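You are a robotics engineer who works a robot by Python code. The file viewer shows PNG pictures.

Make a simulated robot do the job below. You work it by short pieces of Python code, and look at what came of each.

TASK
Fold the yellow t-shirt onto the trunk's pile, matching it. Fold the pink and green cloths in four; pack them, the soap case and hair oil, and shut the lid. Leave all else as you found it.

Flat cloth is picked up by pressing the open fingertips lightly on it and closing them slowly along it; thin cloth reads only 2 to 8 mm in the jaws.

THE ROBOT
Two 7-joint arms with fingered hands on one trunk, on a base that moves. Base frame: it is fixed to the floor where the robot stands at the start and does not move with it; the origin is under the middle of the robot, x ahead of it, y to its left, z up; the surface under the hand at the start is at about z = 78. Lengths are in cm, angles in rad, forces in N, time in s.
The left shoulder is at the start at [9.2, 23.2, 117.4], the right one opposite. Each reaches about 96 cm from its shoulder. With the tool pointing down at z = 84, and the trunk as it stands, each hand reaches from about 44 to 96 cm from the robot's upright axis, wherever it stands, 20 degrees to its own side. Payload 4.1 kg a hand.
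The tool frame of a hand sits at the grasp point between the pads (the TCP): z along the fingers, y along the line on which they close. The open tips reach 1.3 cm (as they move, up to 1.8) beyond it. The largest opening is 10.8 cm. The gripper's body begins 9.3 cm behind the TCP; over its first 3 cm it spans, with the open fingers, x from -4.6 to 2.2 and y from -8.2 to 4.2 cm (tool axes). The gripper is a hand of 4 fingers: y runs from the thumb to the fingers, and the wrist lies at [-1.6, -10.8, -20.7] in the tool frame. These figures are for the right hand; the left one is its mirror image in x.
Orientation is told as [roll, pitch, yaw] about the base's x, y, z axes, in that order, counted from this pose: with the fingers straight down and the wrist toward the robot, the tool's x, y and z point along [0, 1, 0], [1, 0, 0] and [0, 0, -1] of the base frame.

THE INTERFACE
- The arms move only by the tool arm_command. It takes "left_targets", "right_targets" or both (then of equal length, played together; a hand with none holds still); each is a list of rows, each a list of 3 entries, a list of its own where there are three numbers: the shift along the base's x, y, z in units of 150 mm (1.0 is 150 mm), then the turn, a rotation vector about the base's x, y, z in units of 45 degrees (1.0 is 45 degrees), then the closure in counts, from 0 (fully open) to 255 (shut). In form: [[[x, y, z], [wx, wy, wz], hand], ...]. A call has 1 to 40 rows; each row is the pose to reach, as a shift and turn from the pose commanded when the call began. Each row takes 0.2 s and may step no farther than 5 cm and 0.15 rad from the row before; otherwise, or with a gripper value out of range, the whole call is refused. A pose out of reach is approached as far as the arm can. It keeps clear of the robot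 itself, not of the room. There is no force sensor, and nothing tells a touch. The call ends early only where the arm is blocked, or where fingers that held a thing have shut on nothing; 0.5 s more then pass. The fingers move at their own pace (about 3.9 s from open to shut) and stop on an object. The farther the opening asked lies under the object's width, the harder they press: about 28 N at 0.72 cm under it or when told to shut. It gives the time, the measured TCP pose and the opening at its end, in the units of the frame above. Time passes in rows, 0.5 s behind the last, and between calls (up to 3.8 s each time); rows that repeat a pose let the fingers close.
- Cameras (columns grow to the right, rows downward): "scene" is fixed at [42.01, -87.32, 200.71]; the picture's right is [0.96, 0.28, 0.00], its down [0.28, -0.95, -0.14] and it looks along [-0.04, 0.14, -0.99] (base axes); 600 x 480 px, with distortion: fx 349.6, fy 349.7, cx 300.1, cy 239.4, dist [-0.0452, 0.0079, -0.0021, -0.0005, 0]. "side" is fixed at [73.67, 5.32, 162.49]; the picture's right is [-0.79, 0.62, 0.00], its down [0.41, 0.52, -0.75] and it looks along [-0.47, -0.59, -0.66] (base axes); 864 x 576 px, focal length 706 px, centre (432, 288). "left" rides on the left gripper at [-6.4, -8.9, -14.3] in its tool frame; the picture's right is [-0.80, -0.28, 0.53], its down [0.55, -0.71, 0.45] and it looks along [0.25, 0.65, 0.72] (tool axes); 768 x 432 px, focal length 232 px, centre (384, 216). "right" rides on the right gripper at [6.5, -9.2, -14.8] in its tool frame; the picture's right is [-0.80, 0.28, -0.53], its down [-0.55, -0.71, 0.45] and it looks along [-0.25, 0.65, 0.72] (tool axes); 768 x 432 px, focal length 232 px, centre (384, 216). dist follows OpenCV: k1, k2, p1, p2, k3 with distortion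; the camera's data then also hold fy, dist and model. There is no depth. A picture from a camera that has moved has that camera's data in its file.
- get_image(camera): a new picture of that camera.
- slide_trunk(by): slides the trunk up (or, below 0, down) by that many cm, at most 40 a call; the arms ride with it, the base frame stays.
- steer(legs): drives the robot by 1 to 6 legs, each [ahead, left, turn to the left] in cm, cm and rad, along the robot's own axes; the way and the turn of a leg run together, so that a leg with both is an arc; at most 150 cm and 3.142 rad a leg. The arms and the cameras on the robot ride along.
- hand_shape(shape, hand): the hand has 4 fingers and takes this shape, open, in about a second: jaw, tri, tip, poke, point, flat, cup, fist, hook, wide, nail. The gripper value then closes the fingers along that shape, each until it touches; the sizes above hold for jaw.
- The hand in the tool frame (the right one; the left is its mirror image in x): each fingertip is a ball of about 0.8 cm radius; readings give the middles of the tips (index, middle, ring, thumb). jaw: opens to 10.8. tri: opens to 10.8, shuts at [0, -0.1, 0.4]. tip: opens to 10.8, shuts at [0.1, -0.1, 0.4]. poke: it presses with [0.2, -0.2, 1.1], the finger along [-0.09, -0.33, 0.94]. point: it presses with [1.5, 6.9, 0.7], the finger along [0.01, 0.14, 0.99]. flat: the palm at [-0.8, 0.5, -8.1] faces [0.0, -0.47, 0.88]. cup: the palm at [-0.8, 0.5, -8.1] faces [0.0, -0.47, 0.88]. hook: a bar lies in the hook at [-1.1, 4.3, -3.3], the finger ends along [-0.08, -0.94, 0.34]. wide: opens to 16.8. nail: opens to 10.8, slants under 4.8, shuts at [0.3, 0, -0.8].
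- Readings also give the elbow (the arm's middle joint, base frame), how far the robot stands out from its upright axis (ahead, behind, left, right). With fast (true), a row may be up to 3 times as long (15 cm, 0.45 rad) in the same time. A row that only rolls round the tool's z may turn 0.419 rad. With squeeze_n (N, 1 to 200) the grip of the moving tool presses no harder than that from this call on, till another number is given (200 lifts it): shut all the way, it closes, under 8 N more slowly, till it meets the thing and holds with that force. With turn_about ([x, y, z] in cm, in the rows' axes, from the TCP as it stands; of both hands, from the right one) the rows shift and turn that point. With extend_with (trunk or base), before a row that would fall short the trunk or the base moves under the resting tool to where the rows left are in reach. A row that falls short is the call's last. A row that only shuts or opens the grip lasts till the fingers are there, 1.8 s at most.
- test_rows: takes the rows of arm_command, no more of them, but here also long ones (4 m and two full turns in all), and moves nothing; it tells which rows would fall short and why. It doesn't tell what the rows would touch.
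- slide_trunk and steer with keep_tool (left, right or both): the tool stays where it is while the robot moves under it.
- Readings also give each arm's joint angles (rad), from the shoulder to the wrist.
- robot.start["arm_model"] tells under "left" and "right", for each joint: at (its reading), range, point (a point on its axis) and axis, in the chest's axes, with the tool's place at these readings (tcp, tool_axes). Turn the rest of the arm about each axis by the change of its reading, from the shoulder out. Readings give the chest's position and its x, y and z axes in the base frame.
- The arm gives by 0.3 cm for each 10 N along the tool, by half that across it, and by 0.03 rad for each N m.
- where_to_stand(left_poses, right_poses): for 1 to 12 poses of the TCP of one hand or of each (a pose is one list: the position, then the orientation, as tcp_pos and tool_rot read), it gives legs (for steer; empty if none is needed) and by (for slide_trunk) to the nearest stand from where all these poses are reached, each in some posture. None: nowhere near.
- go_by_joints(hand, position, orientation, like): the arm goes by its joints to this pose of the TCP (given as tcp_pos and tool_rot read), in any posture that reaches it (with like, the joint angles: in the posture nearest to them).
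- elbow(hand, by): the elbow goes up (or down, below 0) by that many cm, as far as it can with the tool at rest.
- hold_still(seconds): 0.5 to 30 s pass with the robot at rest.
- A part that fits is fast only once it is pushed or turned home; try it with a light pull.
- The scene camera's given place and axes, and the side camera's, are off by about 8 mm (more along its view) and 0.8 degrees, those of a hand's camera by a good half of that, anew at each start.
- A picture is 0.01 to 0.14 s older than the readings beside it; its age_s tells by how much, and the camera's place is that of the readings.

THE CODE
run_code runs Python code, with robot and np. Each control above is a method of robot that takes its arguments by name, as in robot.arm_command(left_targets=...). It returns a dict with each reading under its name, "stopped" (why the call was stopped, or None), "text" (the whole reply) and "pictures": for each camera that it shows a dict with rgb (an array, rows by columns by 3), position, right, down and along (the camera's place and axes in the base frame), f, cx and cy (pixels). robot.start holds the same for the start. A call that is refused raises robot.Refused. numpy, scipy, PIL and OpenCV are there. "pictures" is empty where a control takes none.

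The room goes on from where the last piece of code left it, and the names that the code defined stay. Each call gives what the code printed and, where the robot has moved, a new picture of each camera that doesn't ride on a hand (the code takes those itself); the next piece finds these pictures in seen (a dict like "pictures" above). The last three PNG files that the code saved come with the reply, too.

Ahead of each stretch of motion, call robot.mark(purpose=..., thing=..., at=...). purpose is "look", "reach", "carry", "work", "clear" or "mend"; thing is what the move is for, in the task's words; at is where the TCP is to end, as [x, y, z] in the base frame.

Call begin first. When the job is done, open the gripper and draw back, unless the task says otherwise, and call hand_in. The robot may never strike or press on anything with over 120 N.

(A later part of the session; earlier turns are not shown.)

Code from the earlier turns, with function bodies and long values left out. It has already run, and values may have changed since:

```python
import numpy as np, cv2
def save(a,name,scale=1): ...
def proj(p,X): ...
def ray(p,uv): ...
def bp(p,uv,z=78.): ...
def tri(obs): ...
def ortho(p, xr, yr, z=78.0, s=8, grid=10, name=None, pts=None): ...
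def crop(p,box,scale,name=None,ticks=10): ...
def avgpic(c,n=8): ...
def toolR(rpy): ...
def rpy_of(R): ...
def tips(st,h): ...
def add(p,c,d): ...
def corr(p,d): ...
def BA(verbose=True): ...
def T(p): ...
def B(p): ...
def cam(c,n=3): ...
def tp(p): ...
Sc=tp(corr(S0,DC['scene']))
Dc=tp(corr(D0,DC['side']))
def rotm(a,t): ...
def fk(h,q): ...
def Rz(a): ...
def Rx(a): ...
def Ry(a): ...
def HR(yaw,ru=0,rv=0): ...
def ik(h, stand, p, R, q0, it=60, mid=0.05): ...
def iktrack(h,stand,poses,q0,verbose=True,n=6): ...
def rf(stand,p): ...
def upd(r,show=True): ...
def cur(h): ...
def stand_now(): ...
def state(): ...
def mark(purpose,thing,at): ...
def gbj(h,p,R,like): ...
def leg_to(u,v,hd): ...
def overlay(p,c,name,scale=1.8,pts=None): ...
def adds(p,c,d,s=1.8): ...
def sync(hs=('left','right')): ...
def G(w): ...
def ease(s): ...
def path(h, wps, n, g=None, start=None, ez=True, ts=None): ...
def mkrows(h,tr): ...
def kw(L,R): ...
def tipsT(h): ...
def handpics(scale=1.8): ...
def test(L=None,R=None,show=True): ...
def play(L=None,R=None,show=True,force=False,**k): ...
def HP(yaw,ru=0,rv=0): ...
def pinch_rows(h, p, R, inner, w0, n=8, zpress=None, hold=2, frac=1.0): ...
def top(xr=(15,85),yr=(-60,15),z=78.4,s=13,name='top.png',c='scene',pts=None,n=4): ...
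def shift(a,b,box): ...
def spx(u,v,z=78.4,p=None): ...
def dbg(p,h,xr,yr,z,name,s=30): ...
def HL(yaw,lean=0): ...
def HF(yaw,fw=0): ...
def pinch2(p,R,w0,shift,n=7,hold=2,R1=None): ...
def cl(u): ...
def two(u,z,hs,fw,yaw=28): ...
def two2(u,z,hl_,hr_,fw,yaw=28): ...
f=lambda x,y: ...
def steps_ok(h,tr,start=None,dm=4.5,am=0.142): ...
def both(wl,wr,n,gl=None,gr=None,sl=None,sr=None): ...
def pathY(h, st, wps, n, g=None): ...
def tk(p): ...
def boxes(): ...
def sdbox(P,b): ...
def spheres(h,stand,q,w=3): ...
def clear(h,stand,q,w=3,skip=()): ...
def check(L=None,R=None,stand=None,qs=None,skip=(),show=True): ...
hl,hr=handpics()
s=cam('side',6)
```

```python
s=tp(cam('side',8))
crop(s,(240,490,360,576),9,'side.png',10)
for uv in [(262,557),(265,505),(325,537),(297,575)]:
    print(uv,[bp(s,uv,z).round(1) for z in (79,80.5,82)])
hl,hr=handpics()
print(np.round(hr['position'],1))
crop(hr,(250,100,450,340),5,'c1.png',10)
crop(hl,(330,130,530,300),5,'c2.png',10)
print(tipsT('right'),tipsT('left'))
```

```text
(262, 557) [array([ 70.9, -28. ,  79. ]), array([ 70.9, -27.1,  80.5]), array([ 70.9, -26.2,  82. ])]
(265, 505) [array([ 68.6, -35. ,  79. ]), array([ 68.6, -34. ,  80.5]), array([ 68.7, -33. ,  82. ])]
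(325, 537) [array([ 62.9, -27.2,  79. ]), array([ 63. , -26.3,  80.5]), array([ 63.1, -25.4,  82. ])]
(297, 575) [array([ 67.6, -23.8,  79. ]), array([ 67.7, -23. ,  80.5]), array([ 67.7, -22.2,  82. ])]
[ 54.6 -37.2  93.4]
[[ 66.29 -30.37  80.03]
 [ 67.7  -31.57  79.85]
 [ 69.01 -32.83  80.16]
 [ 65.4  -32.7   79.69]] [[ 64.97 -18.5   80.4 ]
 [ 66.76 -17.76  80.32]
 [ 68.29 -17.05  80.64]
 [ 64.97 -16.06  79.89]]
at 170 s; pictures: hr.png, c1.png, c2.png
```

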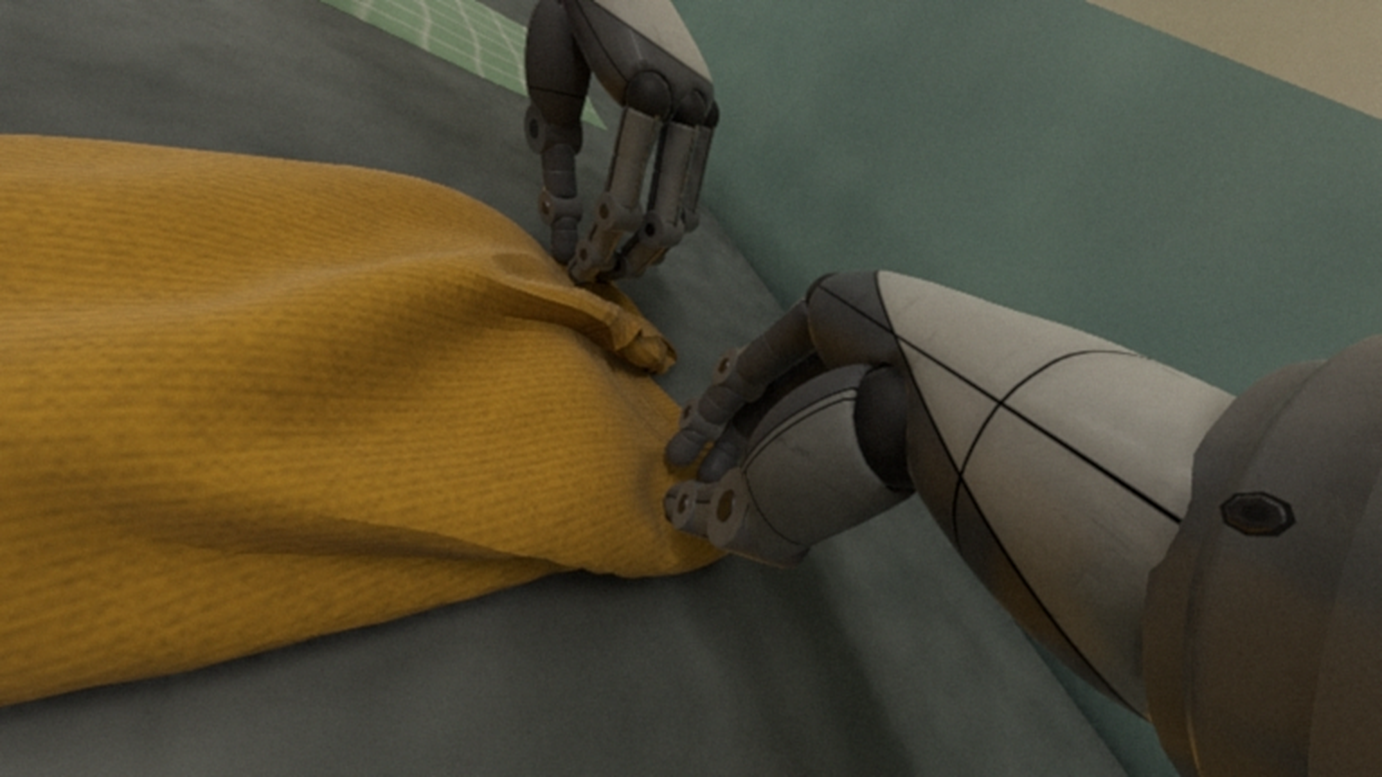

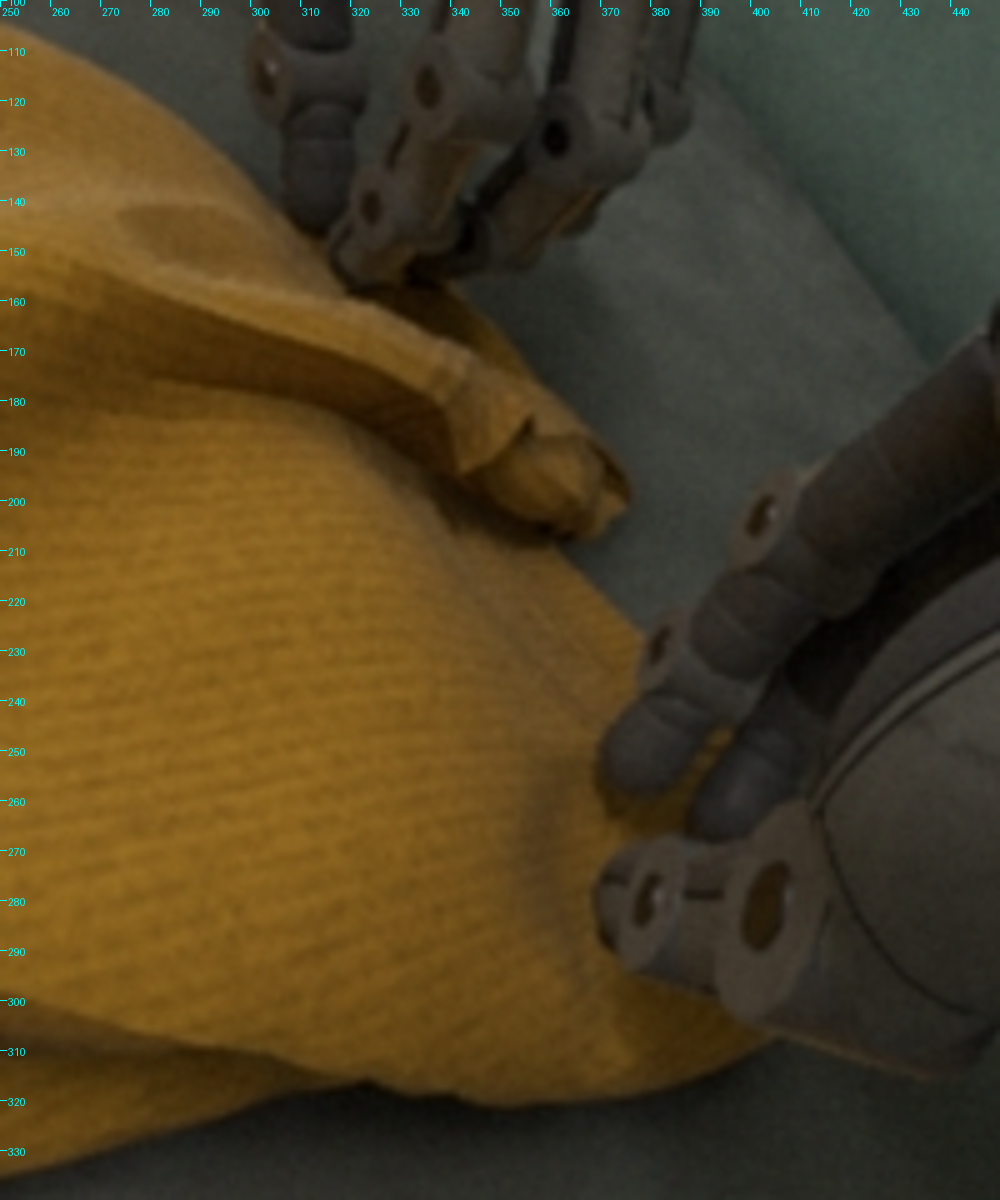

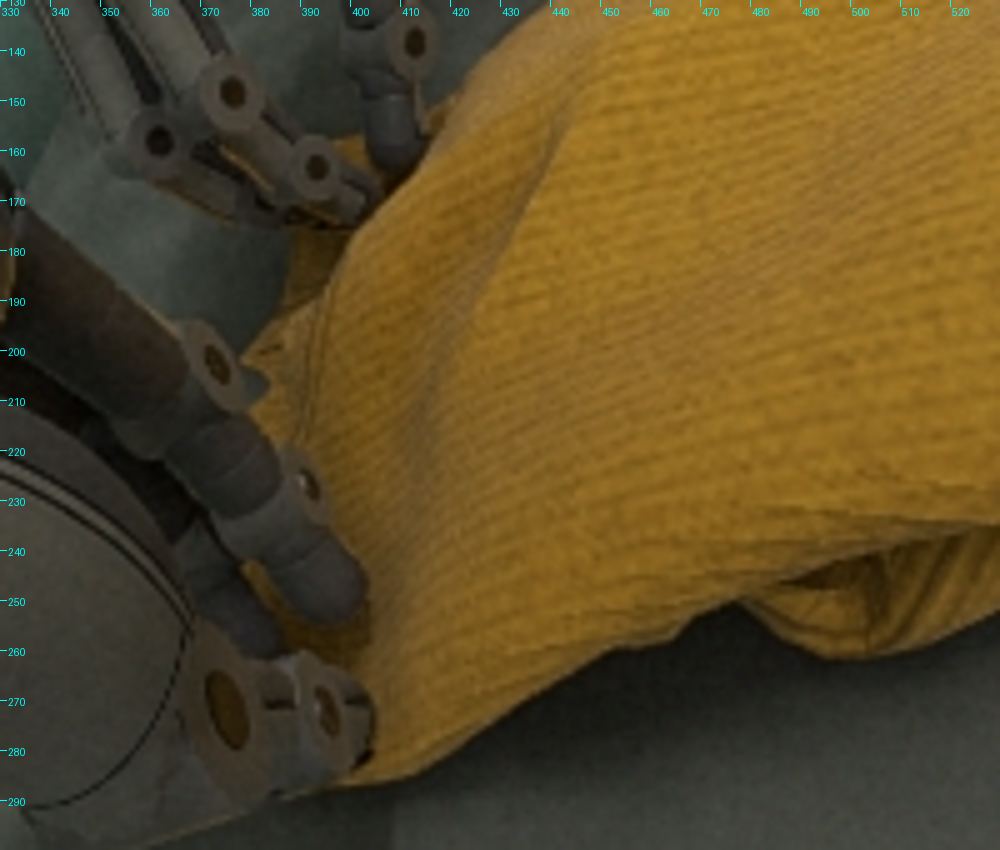

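```python
RRs=Rx(6)@HR(12); RLs=Rx(-6)@HR(-12)
print(RRs[:,2],RLs[:,2])
pL=(66.9,-17.0,82.6); pR=(67.6,-32.2,82.4)
L,R=both([((65.6,-16.8,82.2),HL(-58,11)),(pL,RLs)],[((66.5,-32,81.9),Rx(7)@HL(44,3)),(pR,RRs)],8,gl=lambda x:G(.6+2.2*x),gr=lambda x:G(.6+2.2*x))
print(len(L),len(R)); test(L,R); check(L,R)
```

```text
[ 0.    0.1  -0.99] [ 0.   -0.1  -0.99]
10 10
TEST: every row is in reach
 check left (8.4, 'palm', 'table', 0) min|q6| 0.59 end q [ 0.48  0.02 -0.69  1.26  0.05 -0.98  0.62] elb [ 27.   5. 103.] err 0.0
 check right (6.2, 'wrist', 'lid', 0) min|q6| 0.56 end q [ 0.33  0.42 -0.6   1.53  0.27 -0.95  0.6 ] elb [ 27. -53. 103.] err 0.0
at 170 s; pictures: scene, side
```

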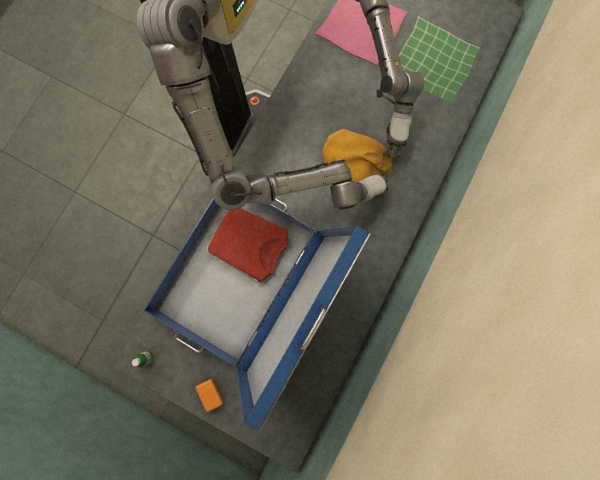

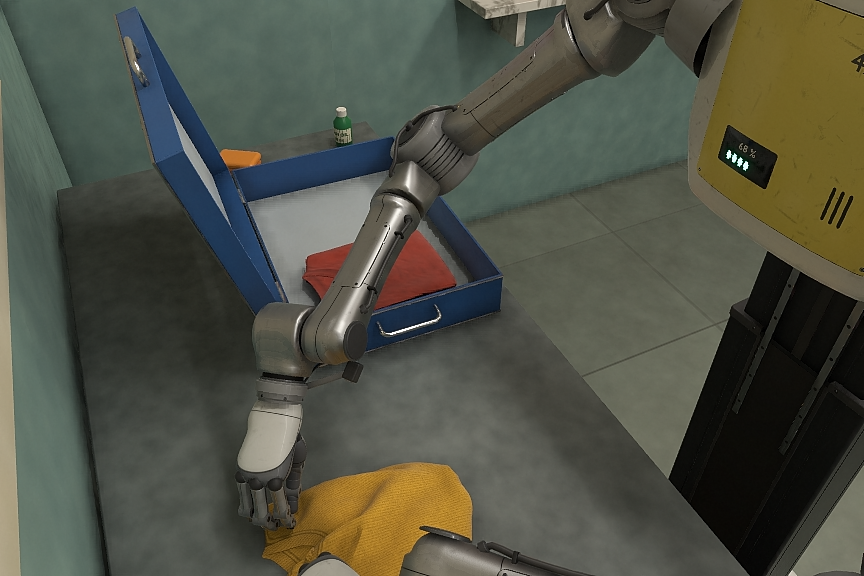

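```python
mark('mend','yellow t-shirt: take both shoulders to spread the bunched neck',pR)
r=play(L,R)
hl,hr=handpics()
print(tipsT('left'),tipsT('right'))
ortho(hl,(56,76),(-38,-10),80,32,2,'dl.png',pts=list(tipsT('left'))+list(tipsT('right')))
```

```text
t 172.8 stopped None stand [  1.34 -17.68   4.31 136.03]
  left [ 66.84 -17.05  82.55] rpy [ -5.6  -1.  -11.8] w 2.73 q [ 0.53  0.1  -0.83  1.3   0.09 -0.98  0.76] elb [ 28.   8. 104.]
  right [ 67.54 -32.23  82.46] rpy [ 5.6 -1.4 12.1] w 2.83 q [ 0.32  0.42 -0.59  1.56  0.26 -0.96  0.6 ] elb [ 26. -53. 103.]
   left meas-cmd [-0.06 -0.05 -0.05] tips [[-0.92, 2.13, 0.38], [0.96, 2.12, 0.36], [2.81, 2.15, 0.03], [0.11, -2.28, 0.28]]
   right meas-cmd [-0.06 -0.03  0.06] tips [[0.88, 2.15, 0.4], [-0.97, 2.14, 0.44], [-2.64, 2.24, 0.01], [-0.03, -2.18, 0.23]]
[[ 68.74 -18.42  82.3 ]
 [ 69.11 -16.58  82.13]
 [ 69.52 -14.75  82.28]
 [ 64.63 -16.5   82.22]] [[ 69.46 -30.88  82.2 ]
 [ 69.84 -32.68  81.98]
 [ 70.29 -34.32  82.25]
 [ 65.41 -32.69  82.18]]
at 173 s; pictures: scene, side, hl.png, hr.png, dl.png
```

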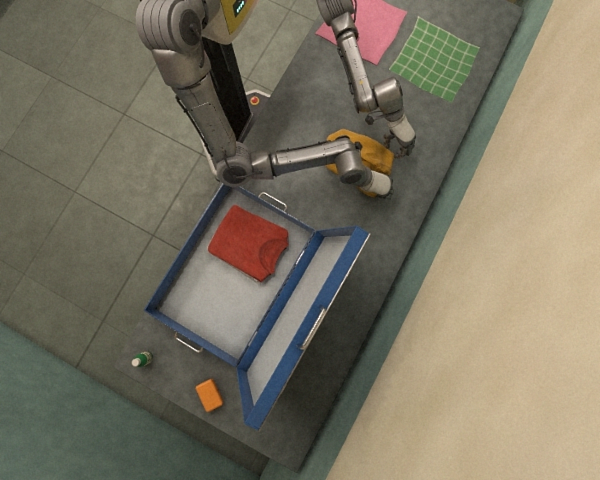

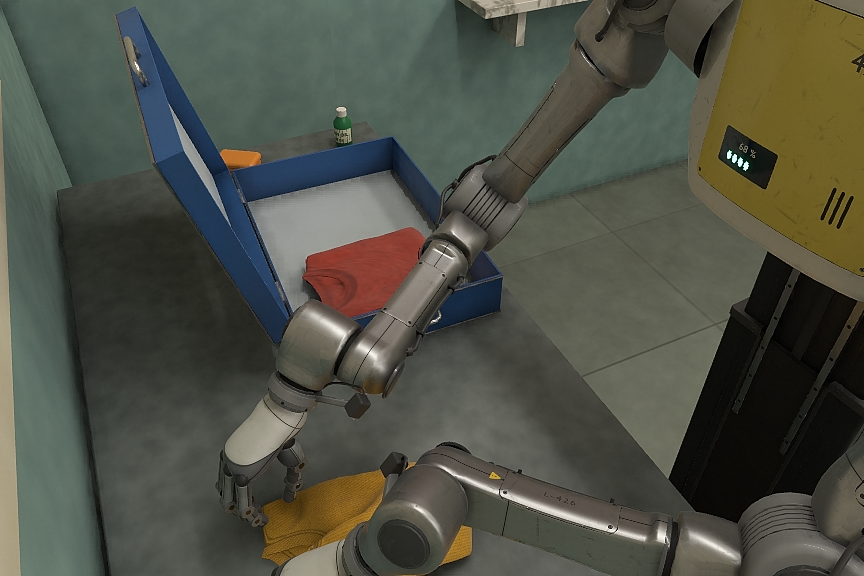

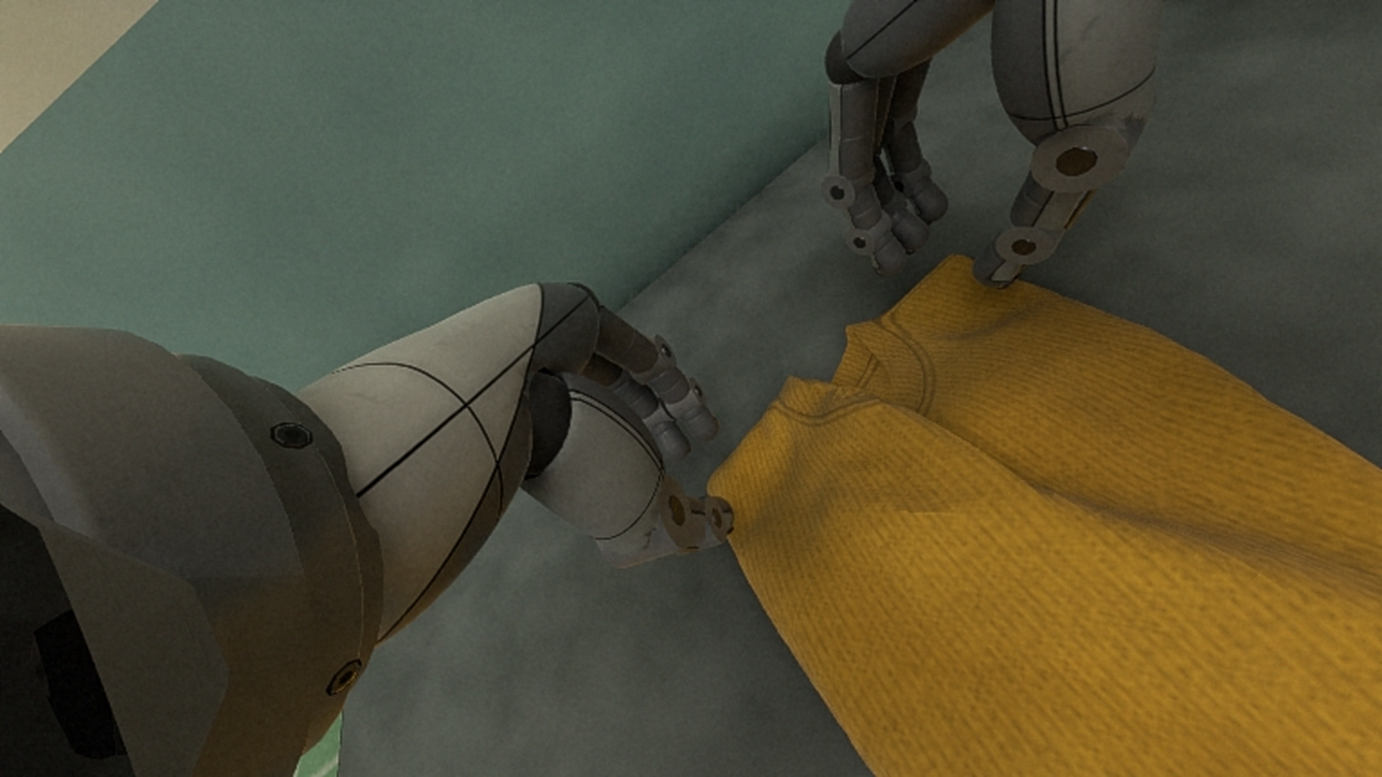

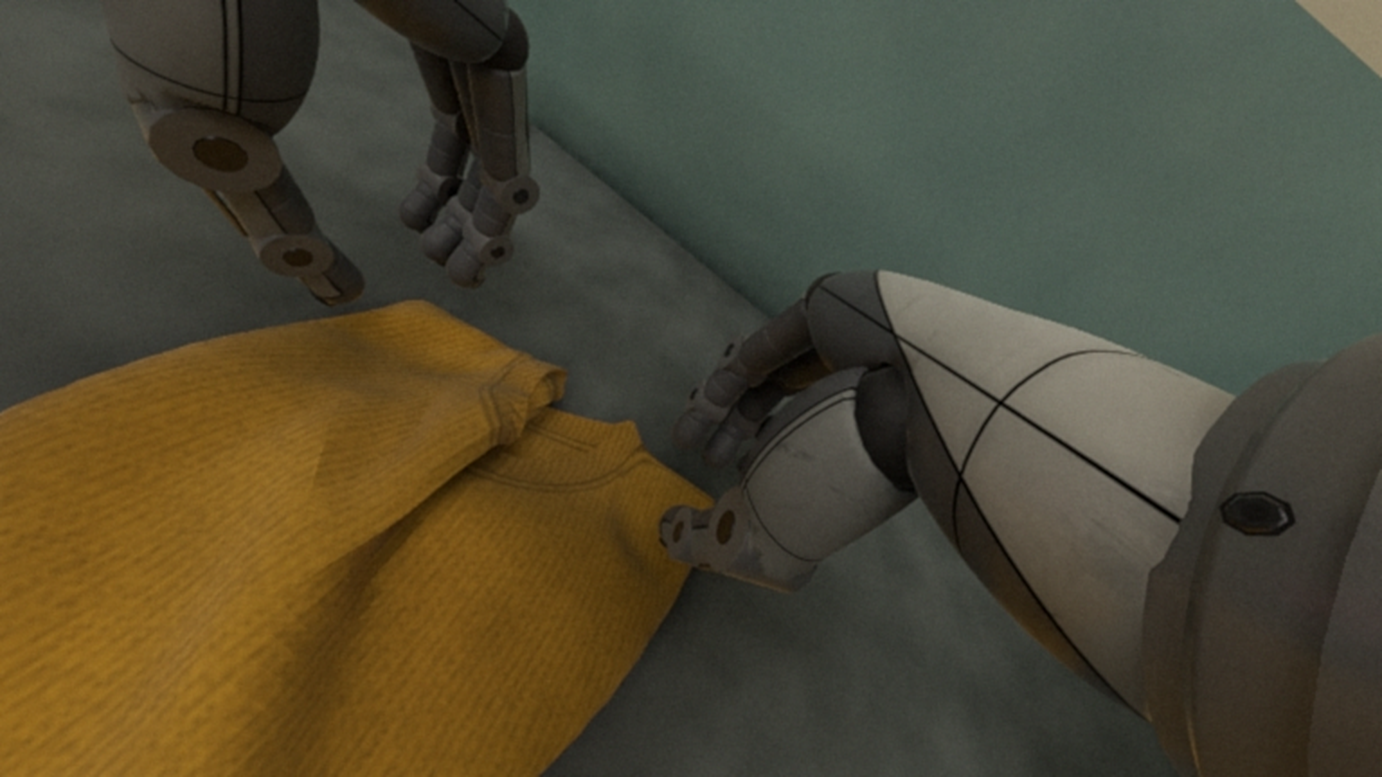

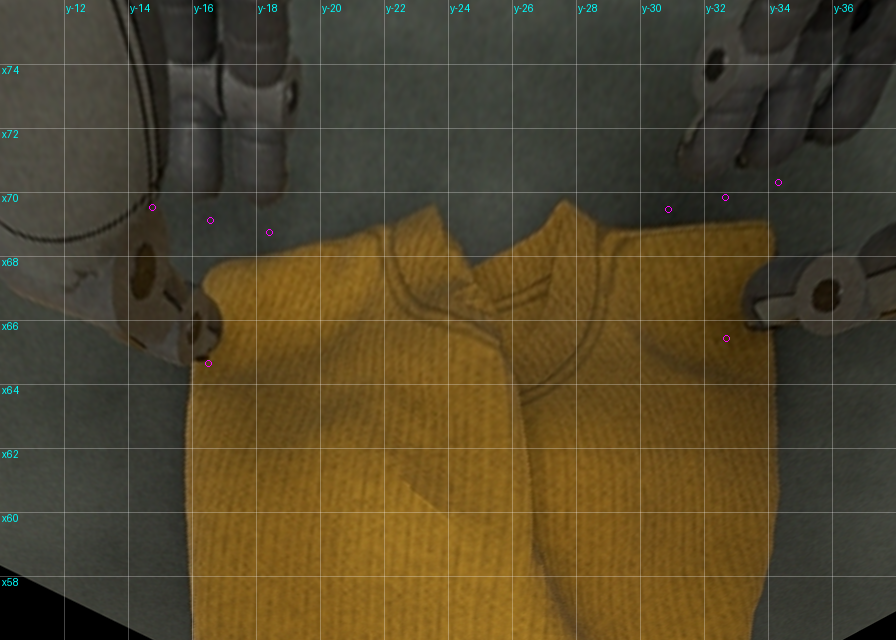

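```python
for n,a,b in [('Lcorner',(712,476),(420,300)),('Ltip',(790,377),(565,370)),('Rtip',(847,326),(632,422)),('Lseam',(776,402),(520,353)),('Rseam',(880,318),(643,449))]:
    print(n,tri([(hl,f(*a)),(hr,f(*b))]))
s=tp(cam('side',4)); crop(s,(240,470,360,576),8,'side.png',10)
print('Rcorner',[bp(hl,f(960,255),z).round(1) for z in (79,80,81)])
```

```text
Lcorner (array([ 68.07, -16.91,  79.27]), [0.1372896547055729, 0.13728965470555043])
Ltip (array([ 70.69, -23.85,  78.38]), [0.00721215219102601, 0.007212152191041186])
Rtip (array([ 71.14, -28.47,  78.02]), [0.06840089713097801, 0.06840089713098593])
Lseam (array([ 68.96, -22.09,  79.68]), [0.08247829636407672, 0.08247829636408638])
Rseam (array([ 70.02, -29.88,  78.22]), [0.023570654273305132, 0.023570654273292097])
Rcorner [array([ 69.4, -34.9,  79. ]), array([ 68.7, -34.2,  80. ]), array([ 68. , -33.4,  81. ])]
at 173 s; pictures: side.png
```

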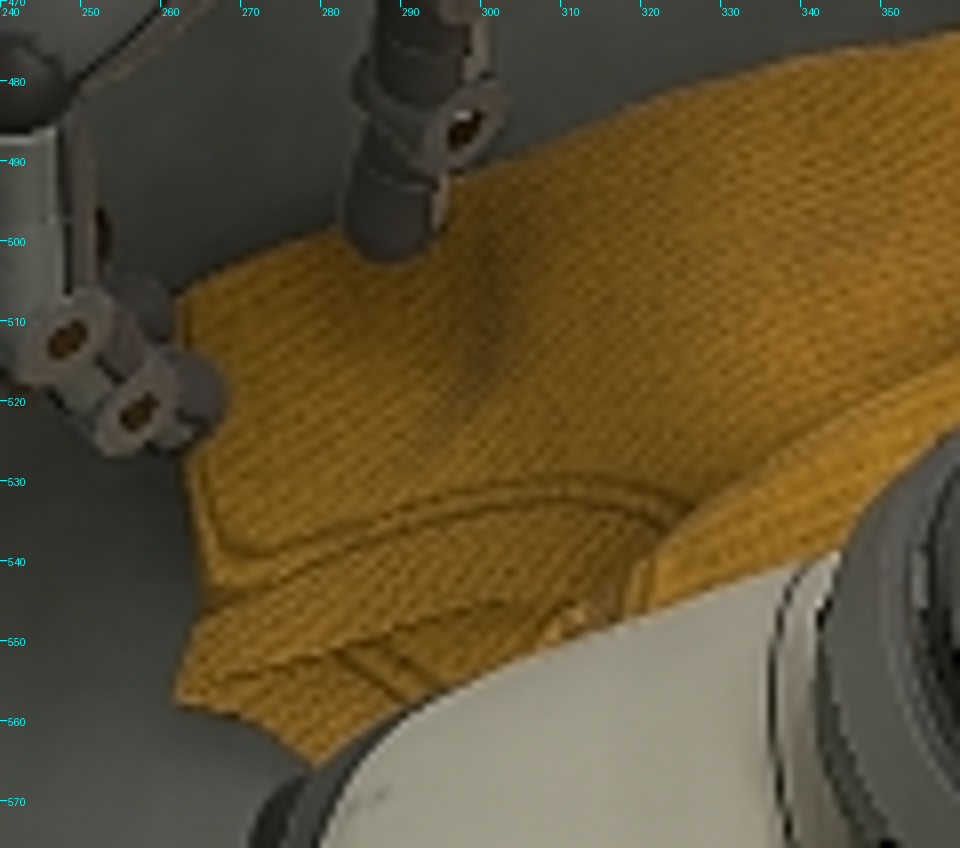

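```python
pL=(66.2,-18.9,79.25); pR=(67.3,-32.8,79.15)
L,R=both([((66.3,-18.6,81),RLs),(pL,RLs)],[((67.4,-32.7,80.8),RRs),(pR,RRs)],5)
L+=pinch2(pL,RLs,2.8,-1.2,n=8); R+=pinch2(pR,RRs,2.8,-1.2,n=8)
r=play(L,R,squeeze_n=14)
hl,hr=handpics()
```

```text
t 176.9 stopped None stand [  1.34 -17.68   4.31 136.03]
  left [ 65.15 -18.78  79.48] rpy [ -5.6  -1.3 -11.9] w 0.82 q [ 0.49  0.06 -0.85  1.23  0.02 -0.91  0.79] elb [ 27.   6. 103.]
  right [ 66.1  -33.12  79.32] rpy [ 5.6 -1.5 12.1] w 1.22 q [ 0.28  0.41 -0.59  1.51  0.23 -0.88  0.58] elb [ 25. -53. 102.]
   left meas-cmd [ 0.12 -0.13  0.23] tips [[-0.79, 1.15, 0.33], [1.03, 0.95, 0.24], [2.73, 0.66, 0.09], [-0.18, -0.37, 0.0]]
   right meas-cmd [-0.02 -0.07  0.17] tips [[0.82, 1.1, 0.29], [-0.95, 1.31, 0.38], [-2.69, 0.79, 0.07], [0.22, -0.47, 0.0]]
at 177 s; pictures: scene, side, hl.png, hr.png
```

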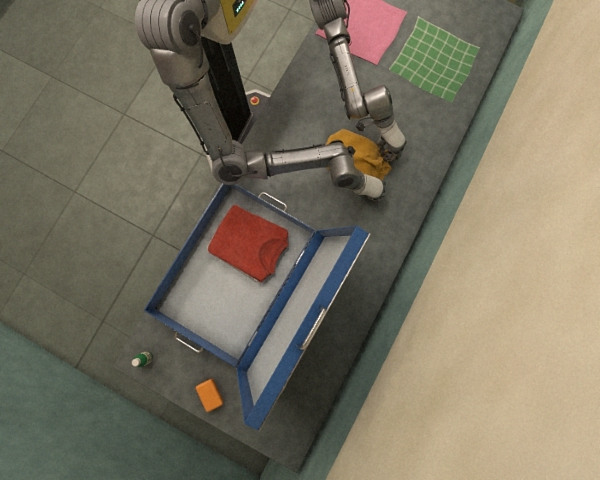

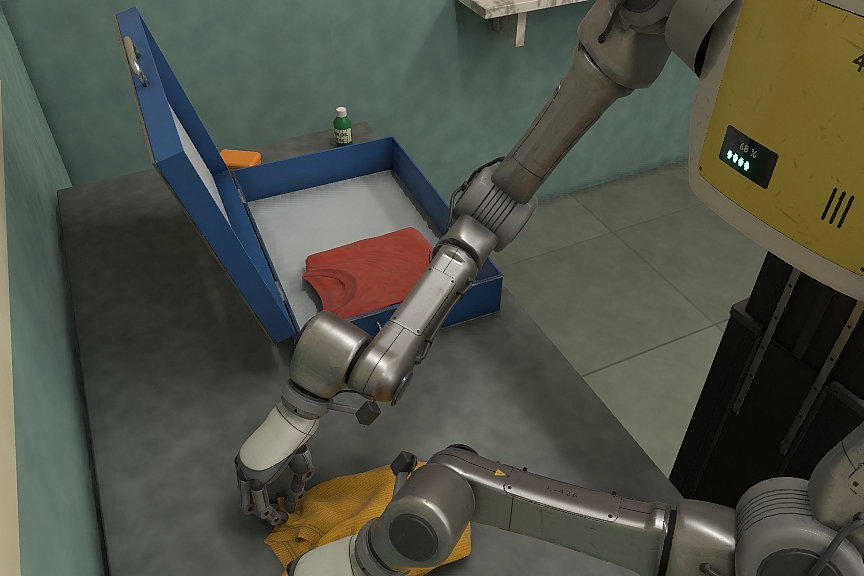

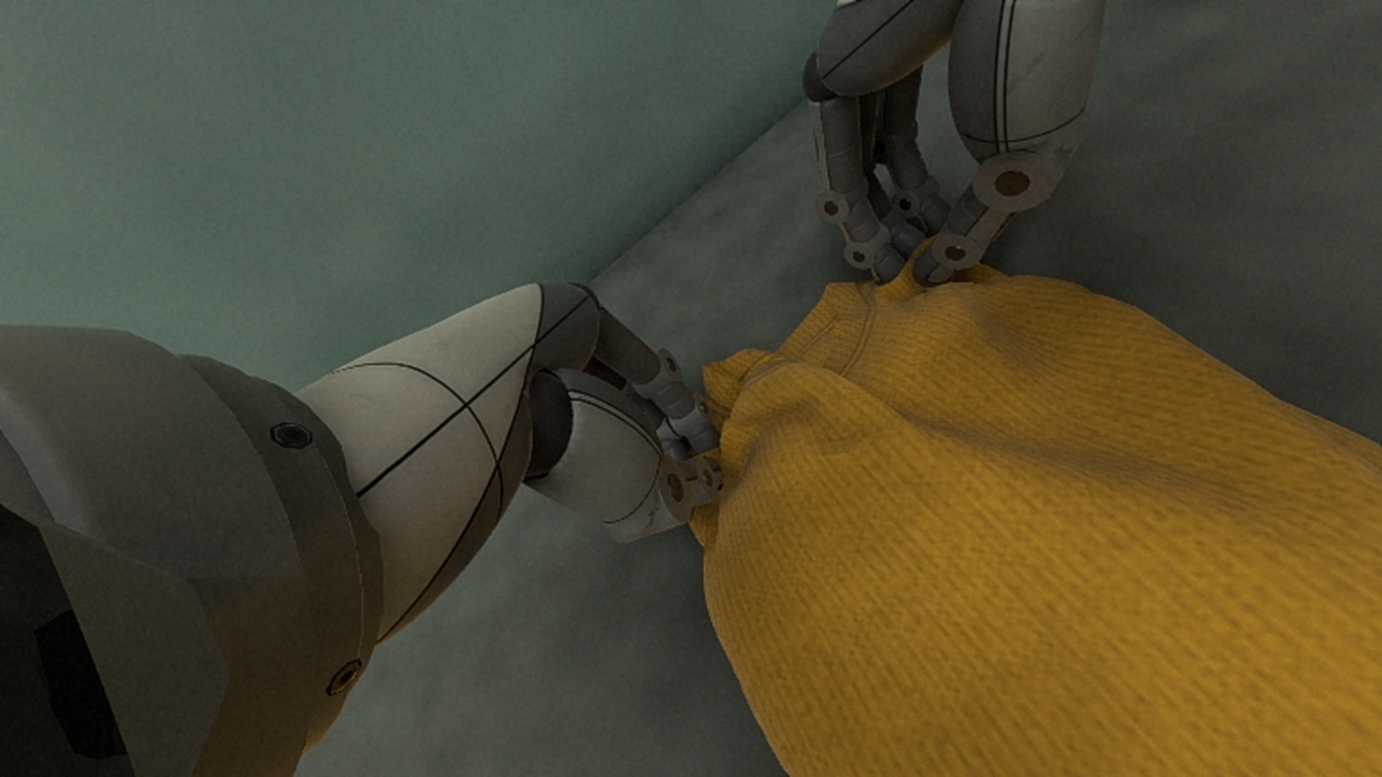

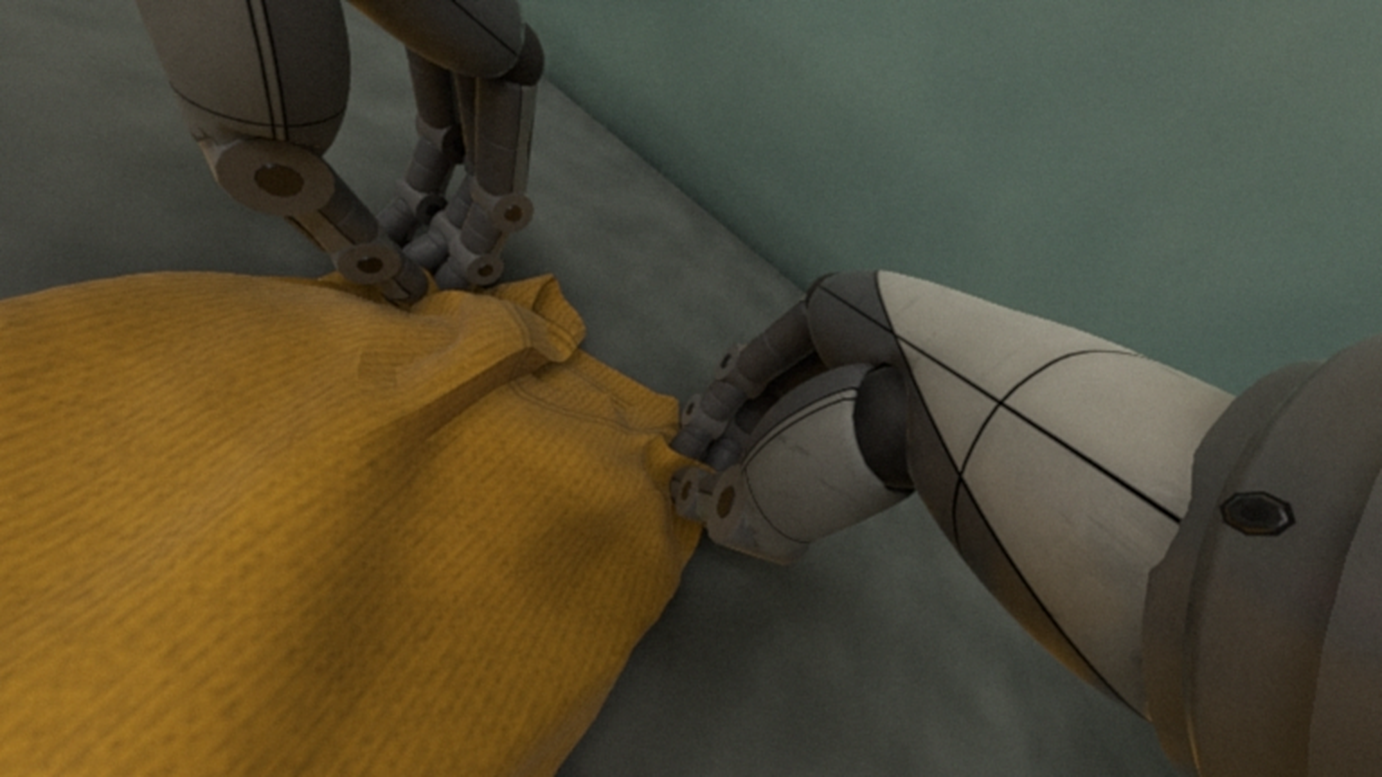

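```python
RL2=Rx(-4)@HL(-8,12); RR2=Rx(4)@HL(8,12)
pL=(61,-15.2,90); pR=(61,-35.6,90)
mark('mend','yellow t-shirt: lift by the shoulders and spread the neck',pR)
L,R=both([((64.8,-17.8,82.5),RLs),(pL,RL2)],[((65.4,-33.6,82.5),RRs),(pR,RR2)],9)
check(L,R); r=play(L,R)
hl,hr=handpics()
```

```text
check left (7.5, 'palm', 'table', 0) min|q6| 0.91 end q [ 0.33  0.17 -0.84  1.7  -0.22 -1.11  0.87] elb [ 21.  11. 101.] err 0.0
 check right (7.4, 'palm', 'table', 0) min|q6| 0.89 end q [ 0.08  0.46 -0.51  1.95 -0.01 -1.01  0.71] elb [ 17. -56. 102.] err 0.0
t 179.2 stopped None stand [  1.34 -17.68   4.31 136.04]
  left [ 61.06 -15.23  90.03] rpy [ -3.8 -12.3  -7.1] w 0.63 q [ 0.38  0.23 -0.92  1.72 -0.2  -1.14  0.98] elb [ 23.  13. 102.]
  right [ 60.89 -35.64  90.06] rpy [  3.8 -12.6   7.5] w 1.03 q [ 0.07  0.47 -0.51  1.96 -0.01 -1.02  0.69] elb [ 17. -56. 101.]
   left meas-cmd [ 0.06 -0.03  0.03] tips [[-0.79, 1.15, 0.33], [0.96, 0.8, 0.35], [2.69, 0.52, 0.12], [-0.19, -0.41, 0.14]]
   right meas-cmd [-0.11 -0.04  0.06] tips [[0.82, 1.1, 0.29], [-1.03, 1.22, 0.18], [-2.76, 0.64, 0.04], [0.21, -0.5, 0.13]]
at 180 s; pictures: scene, side, hl.png, hr.png
```

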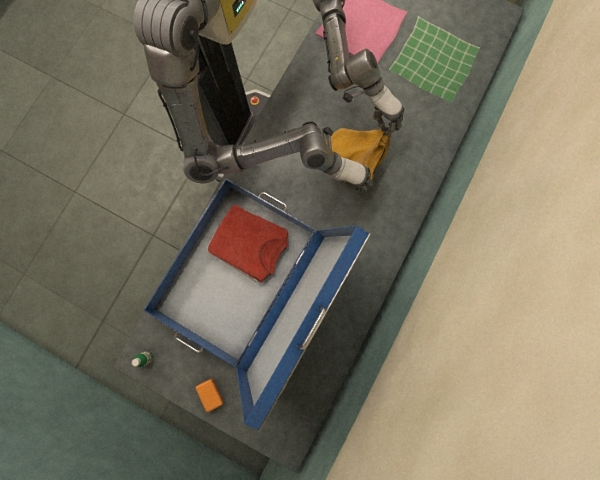

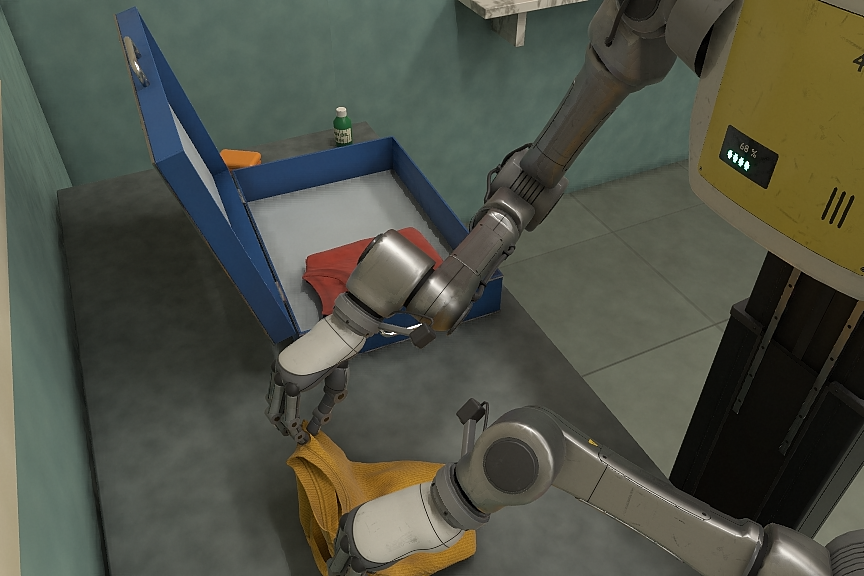

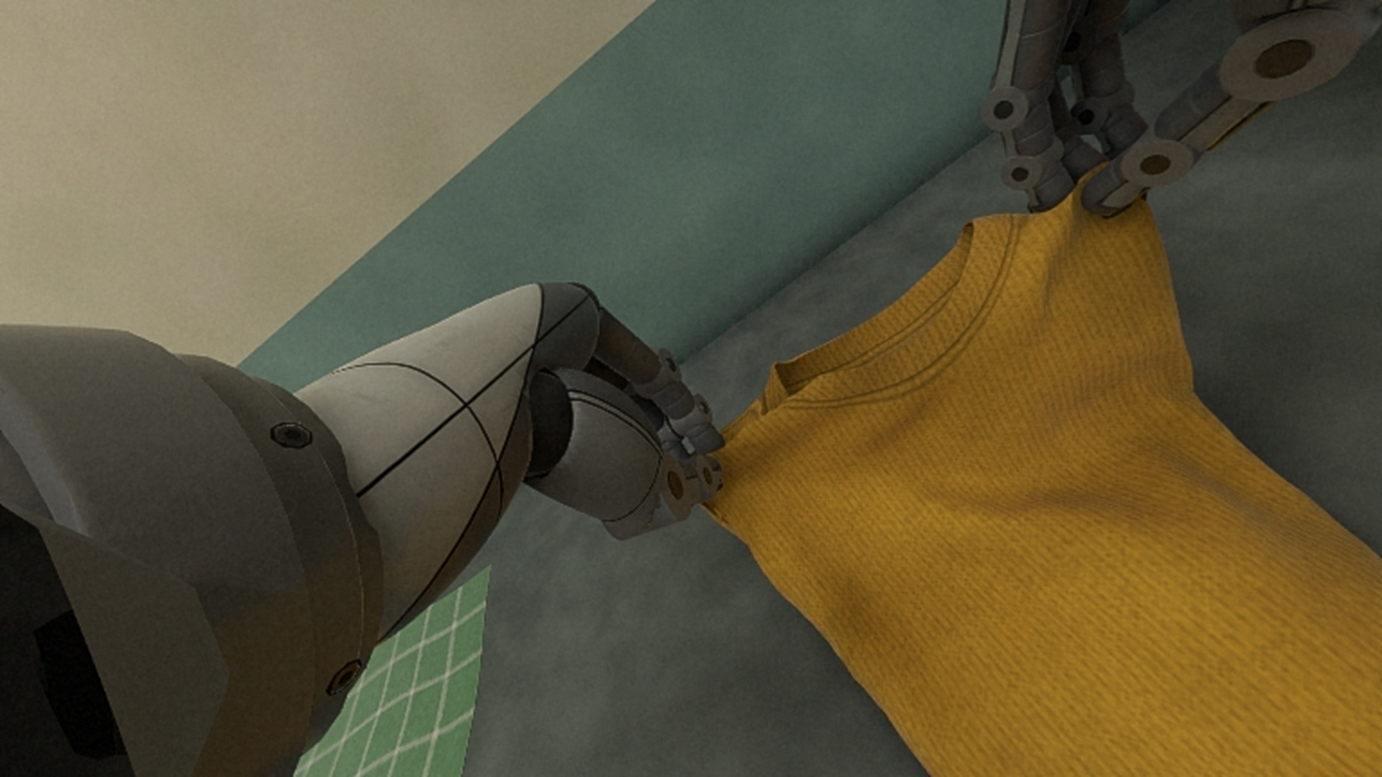

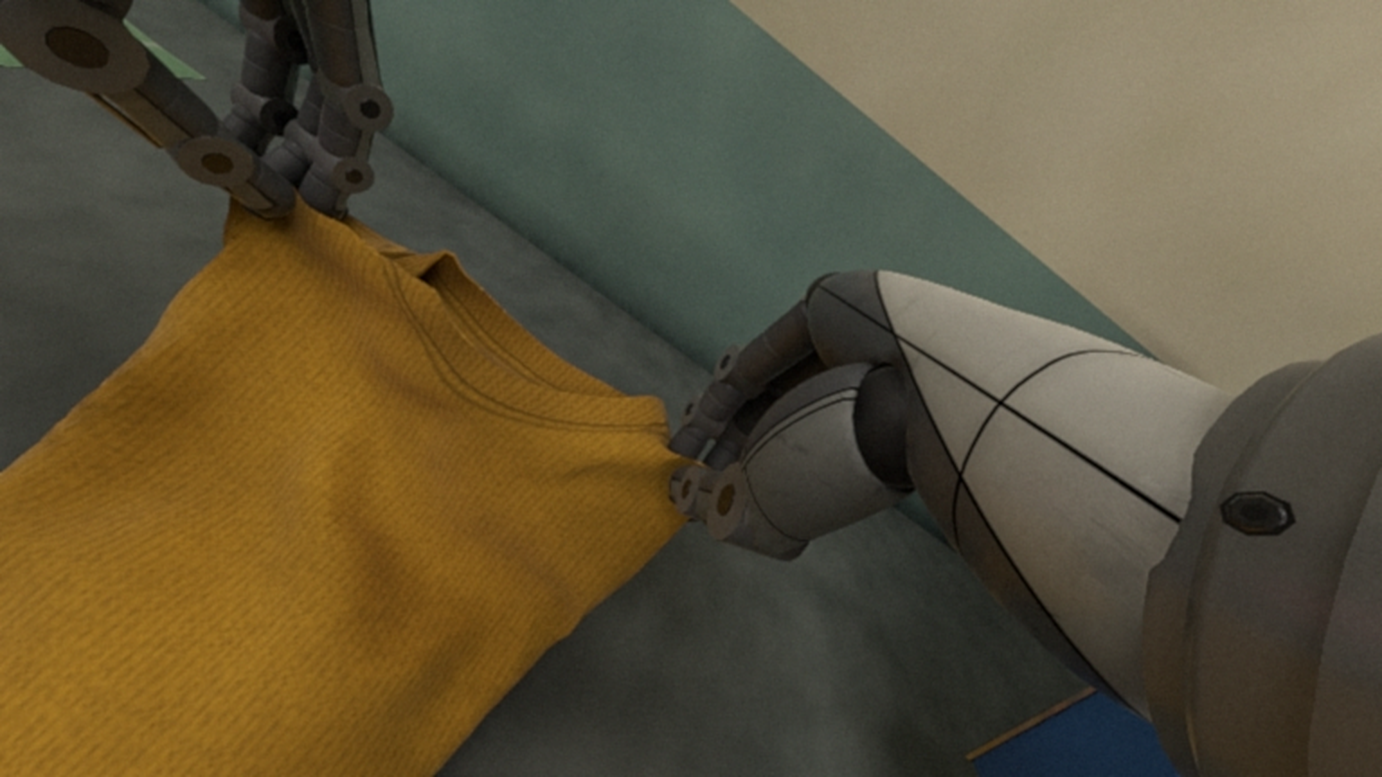

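```python
RL3=Rx(-2)@HL(-8,50); RR3=Rx(2)@HL(8,50)
pL=(66,-15.0,130); pR=(66,-35.8,130)
L,R=both([((58,-15.1,104),Rx(-3)@HL(-8,28)),(pL,RL3)],[((58,-35.7,104),Rx(3)@HL(8,28)),(pR,RR3)],16)
print(len(L)); test(L,R); check(L,R)
```

```text
16
TEST: every row is in reach
 check left (15.3, 'elbow', 'table', 3) min|q6| 1.13 end q [ 0.75  0.21 -0.74  2.11 -0.39 -1.36  0.86] elb [ 35.  11. 110.] err 0.0
 check right (8.4, 'elbow', 'tleft', 0) min|q6| 1.02 end q [ 0.45  0.54 -0.31  2.39 -0.1  -1.26  0.71] elb [ 31. -57. 108.] err 0.0
at 180 s; pictures: scene, side
```

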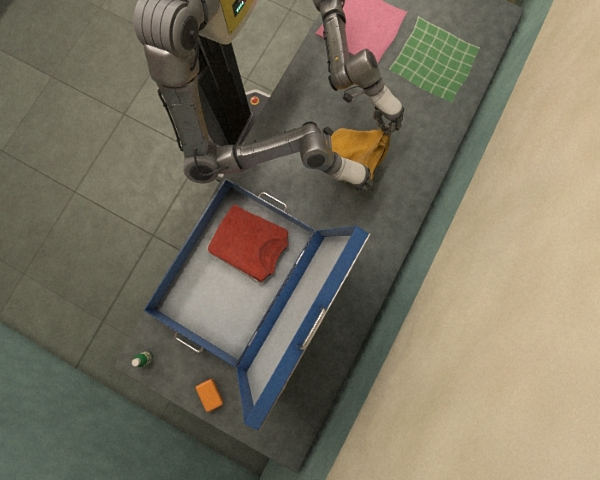

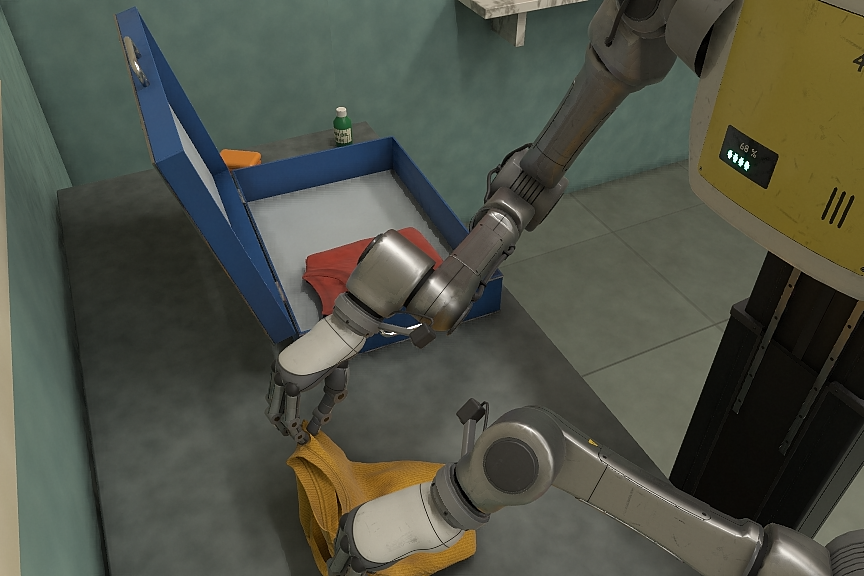

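```python
pL=(68,-15.0,130); pR=(68,-35.8,130)
L,R=both([((60,-15.1,104),Rx(-3)@HL(-8,28)),(pL,RL3)],[((60,-35.7,104),Rx(3)@HL(8,28)),(pR,RR3)],16)
mark('mend','yellow t-shirt: let it hang straight from the shoulders',pR)
r=play(L,R)
hl,hr=handpics()
```

```text
t 184.1 stopped None stand [  1.34 -17.68   4.31 136.06]
  left [ 68.04 -14.97 129.96] rpy [ -2.8 -50.4  -5.6] w 0.42 q [ 0.77  0.21 -0.72  2.06 -0.38 -1.32  0.87] elb [ 36.  11. 110.]
  right [ 67.95 -35.9  130.  ] rpy [  2.6 -50.5   6.1] w 0.76 q [ 0.47  0.55 -0.3   2.34 -0.09 -1.23  0.71] elb [ 32. -57. 108.]
   left meas-cmd [ 0.04  0.03 -0.04] tips [[-0.84, 1.03, 0.54], [1.0, 0.67, 0.31], [2.69, 0.52, 0.12], [-0.21, -0.27, 0.05]]
   right meas-cmd [-0.05 -0.1  -0.  ] tips [[0.89, 1.06, 0.39], [-0.95, 1.09, 0.37], [-2.76, 0.64, 0.04], [0.22, -0.41, 0.0]]
at 185 s; pictures: scene, side, hl.png, hr.png
```

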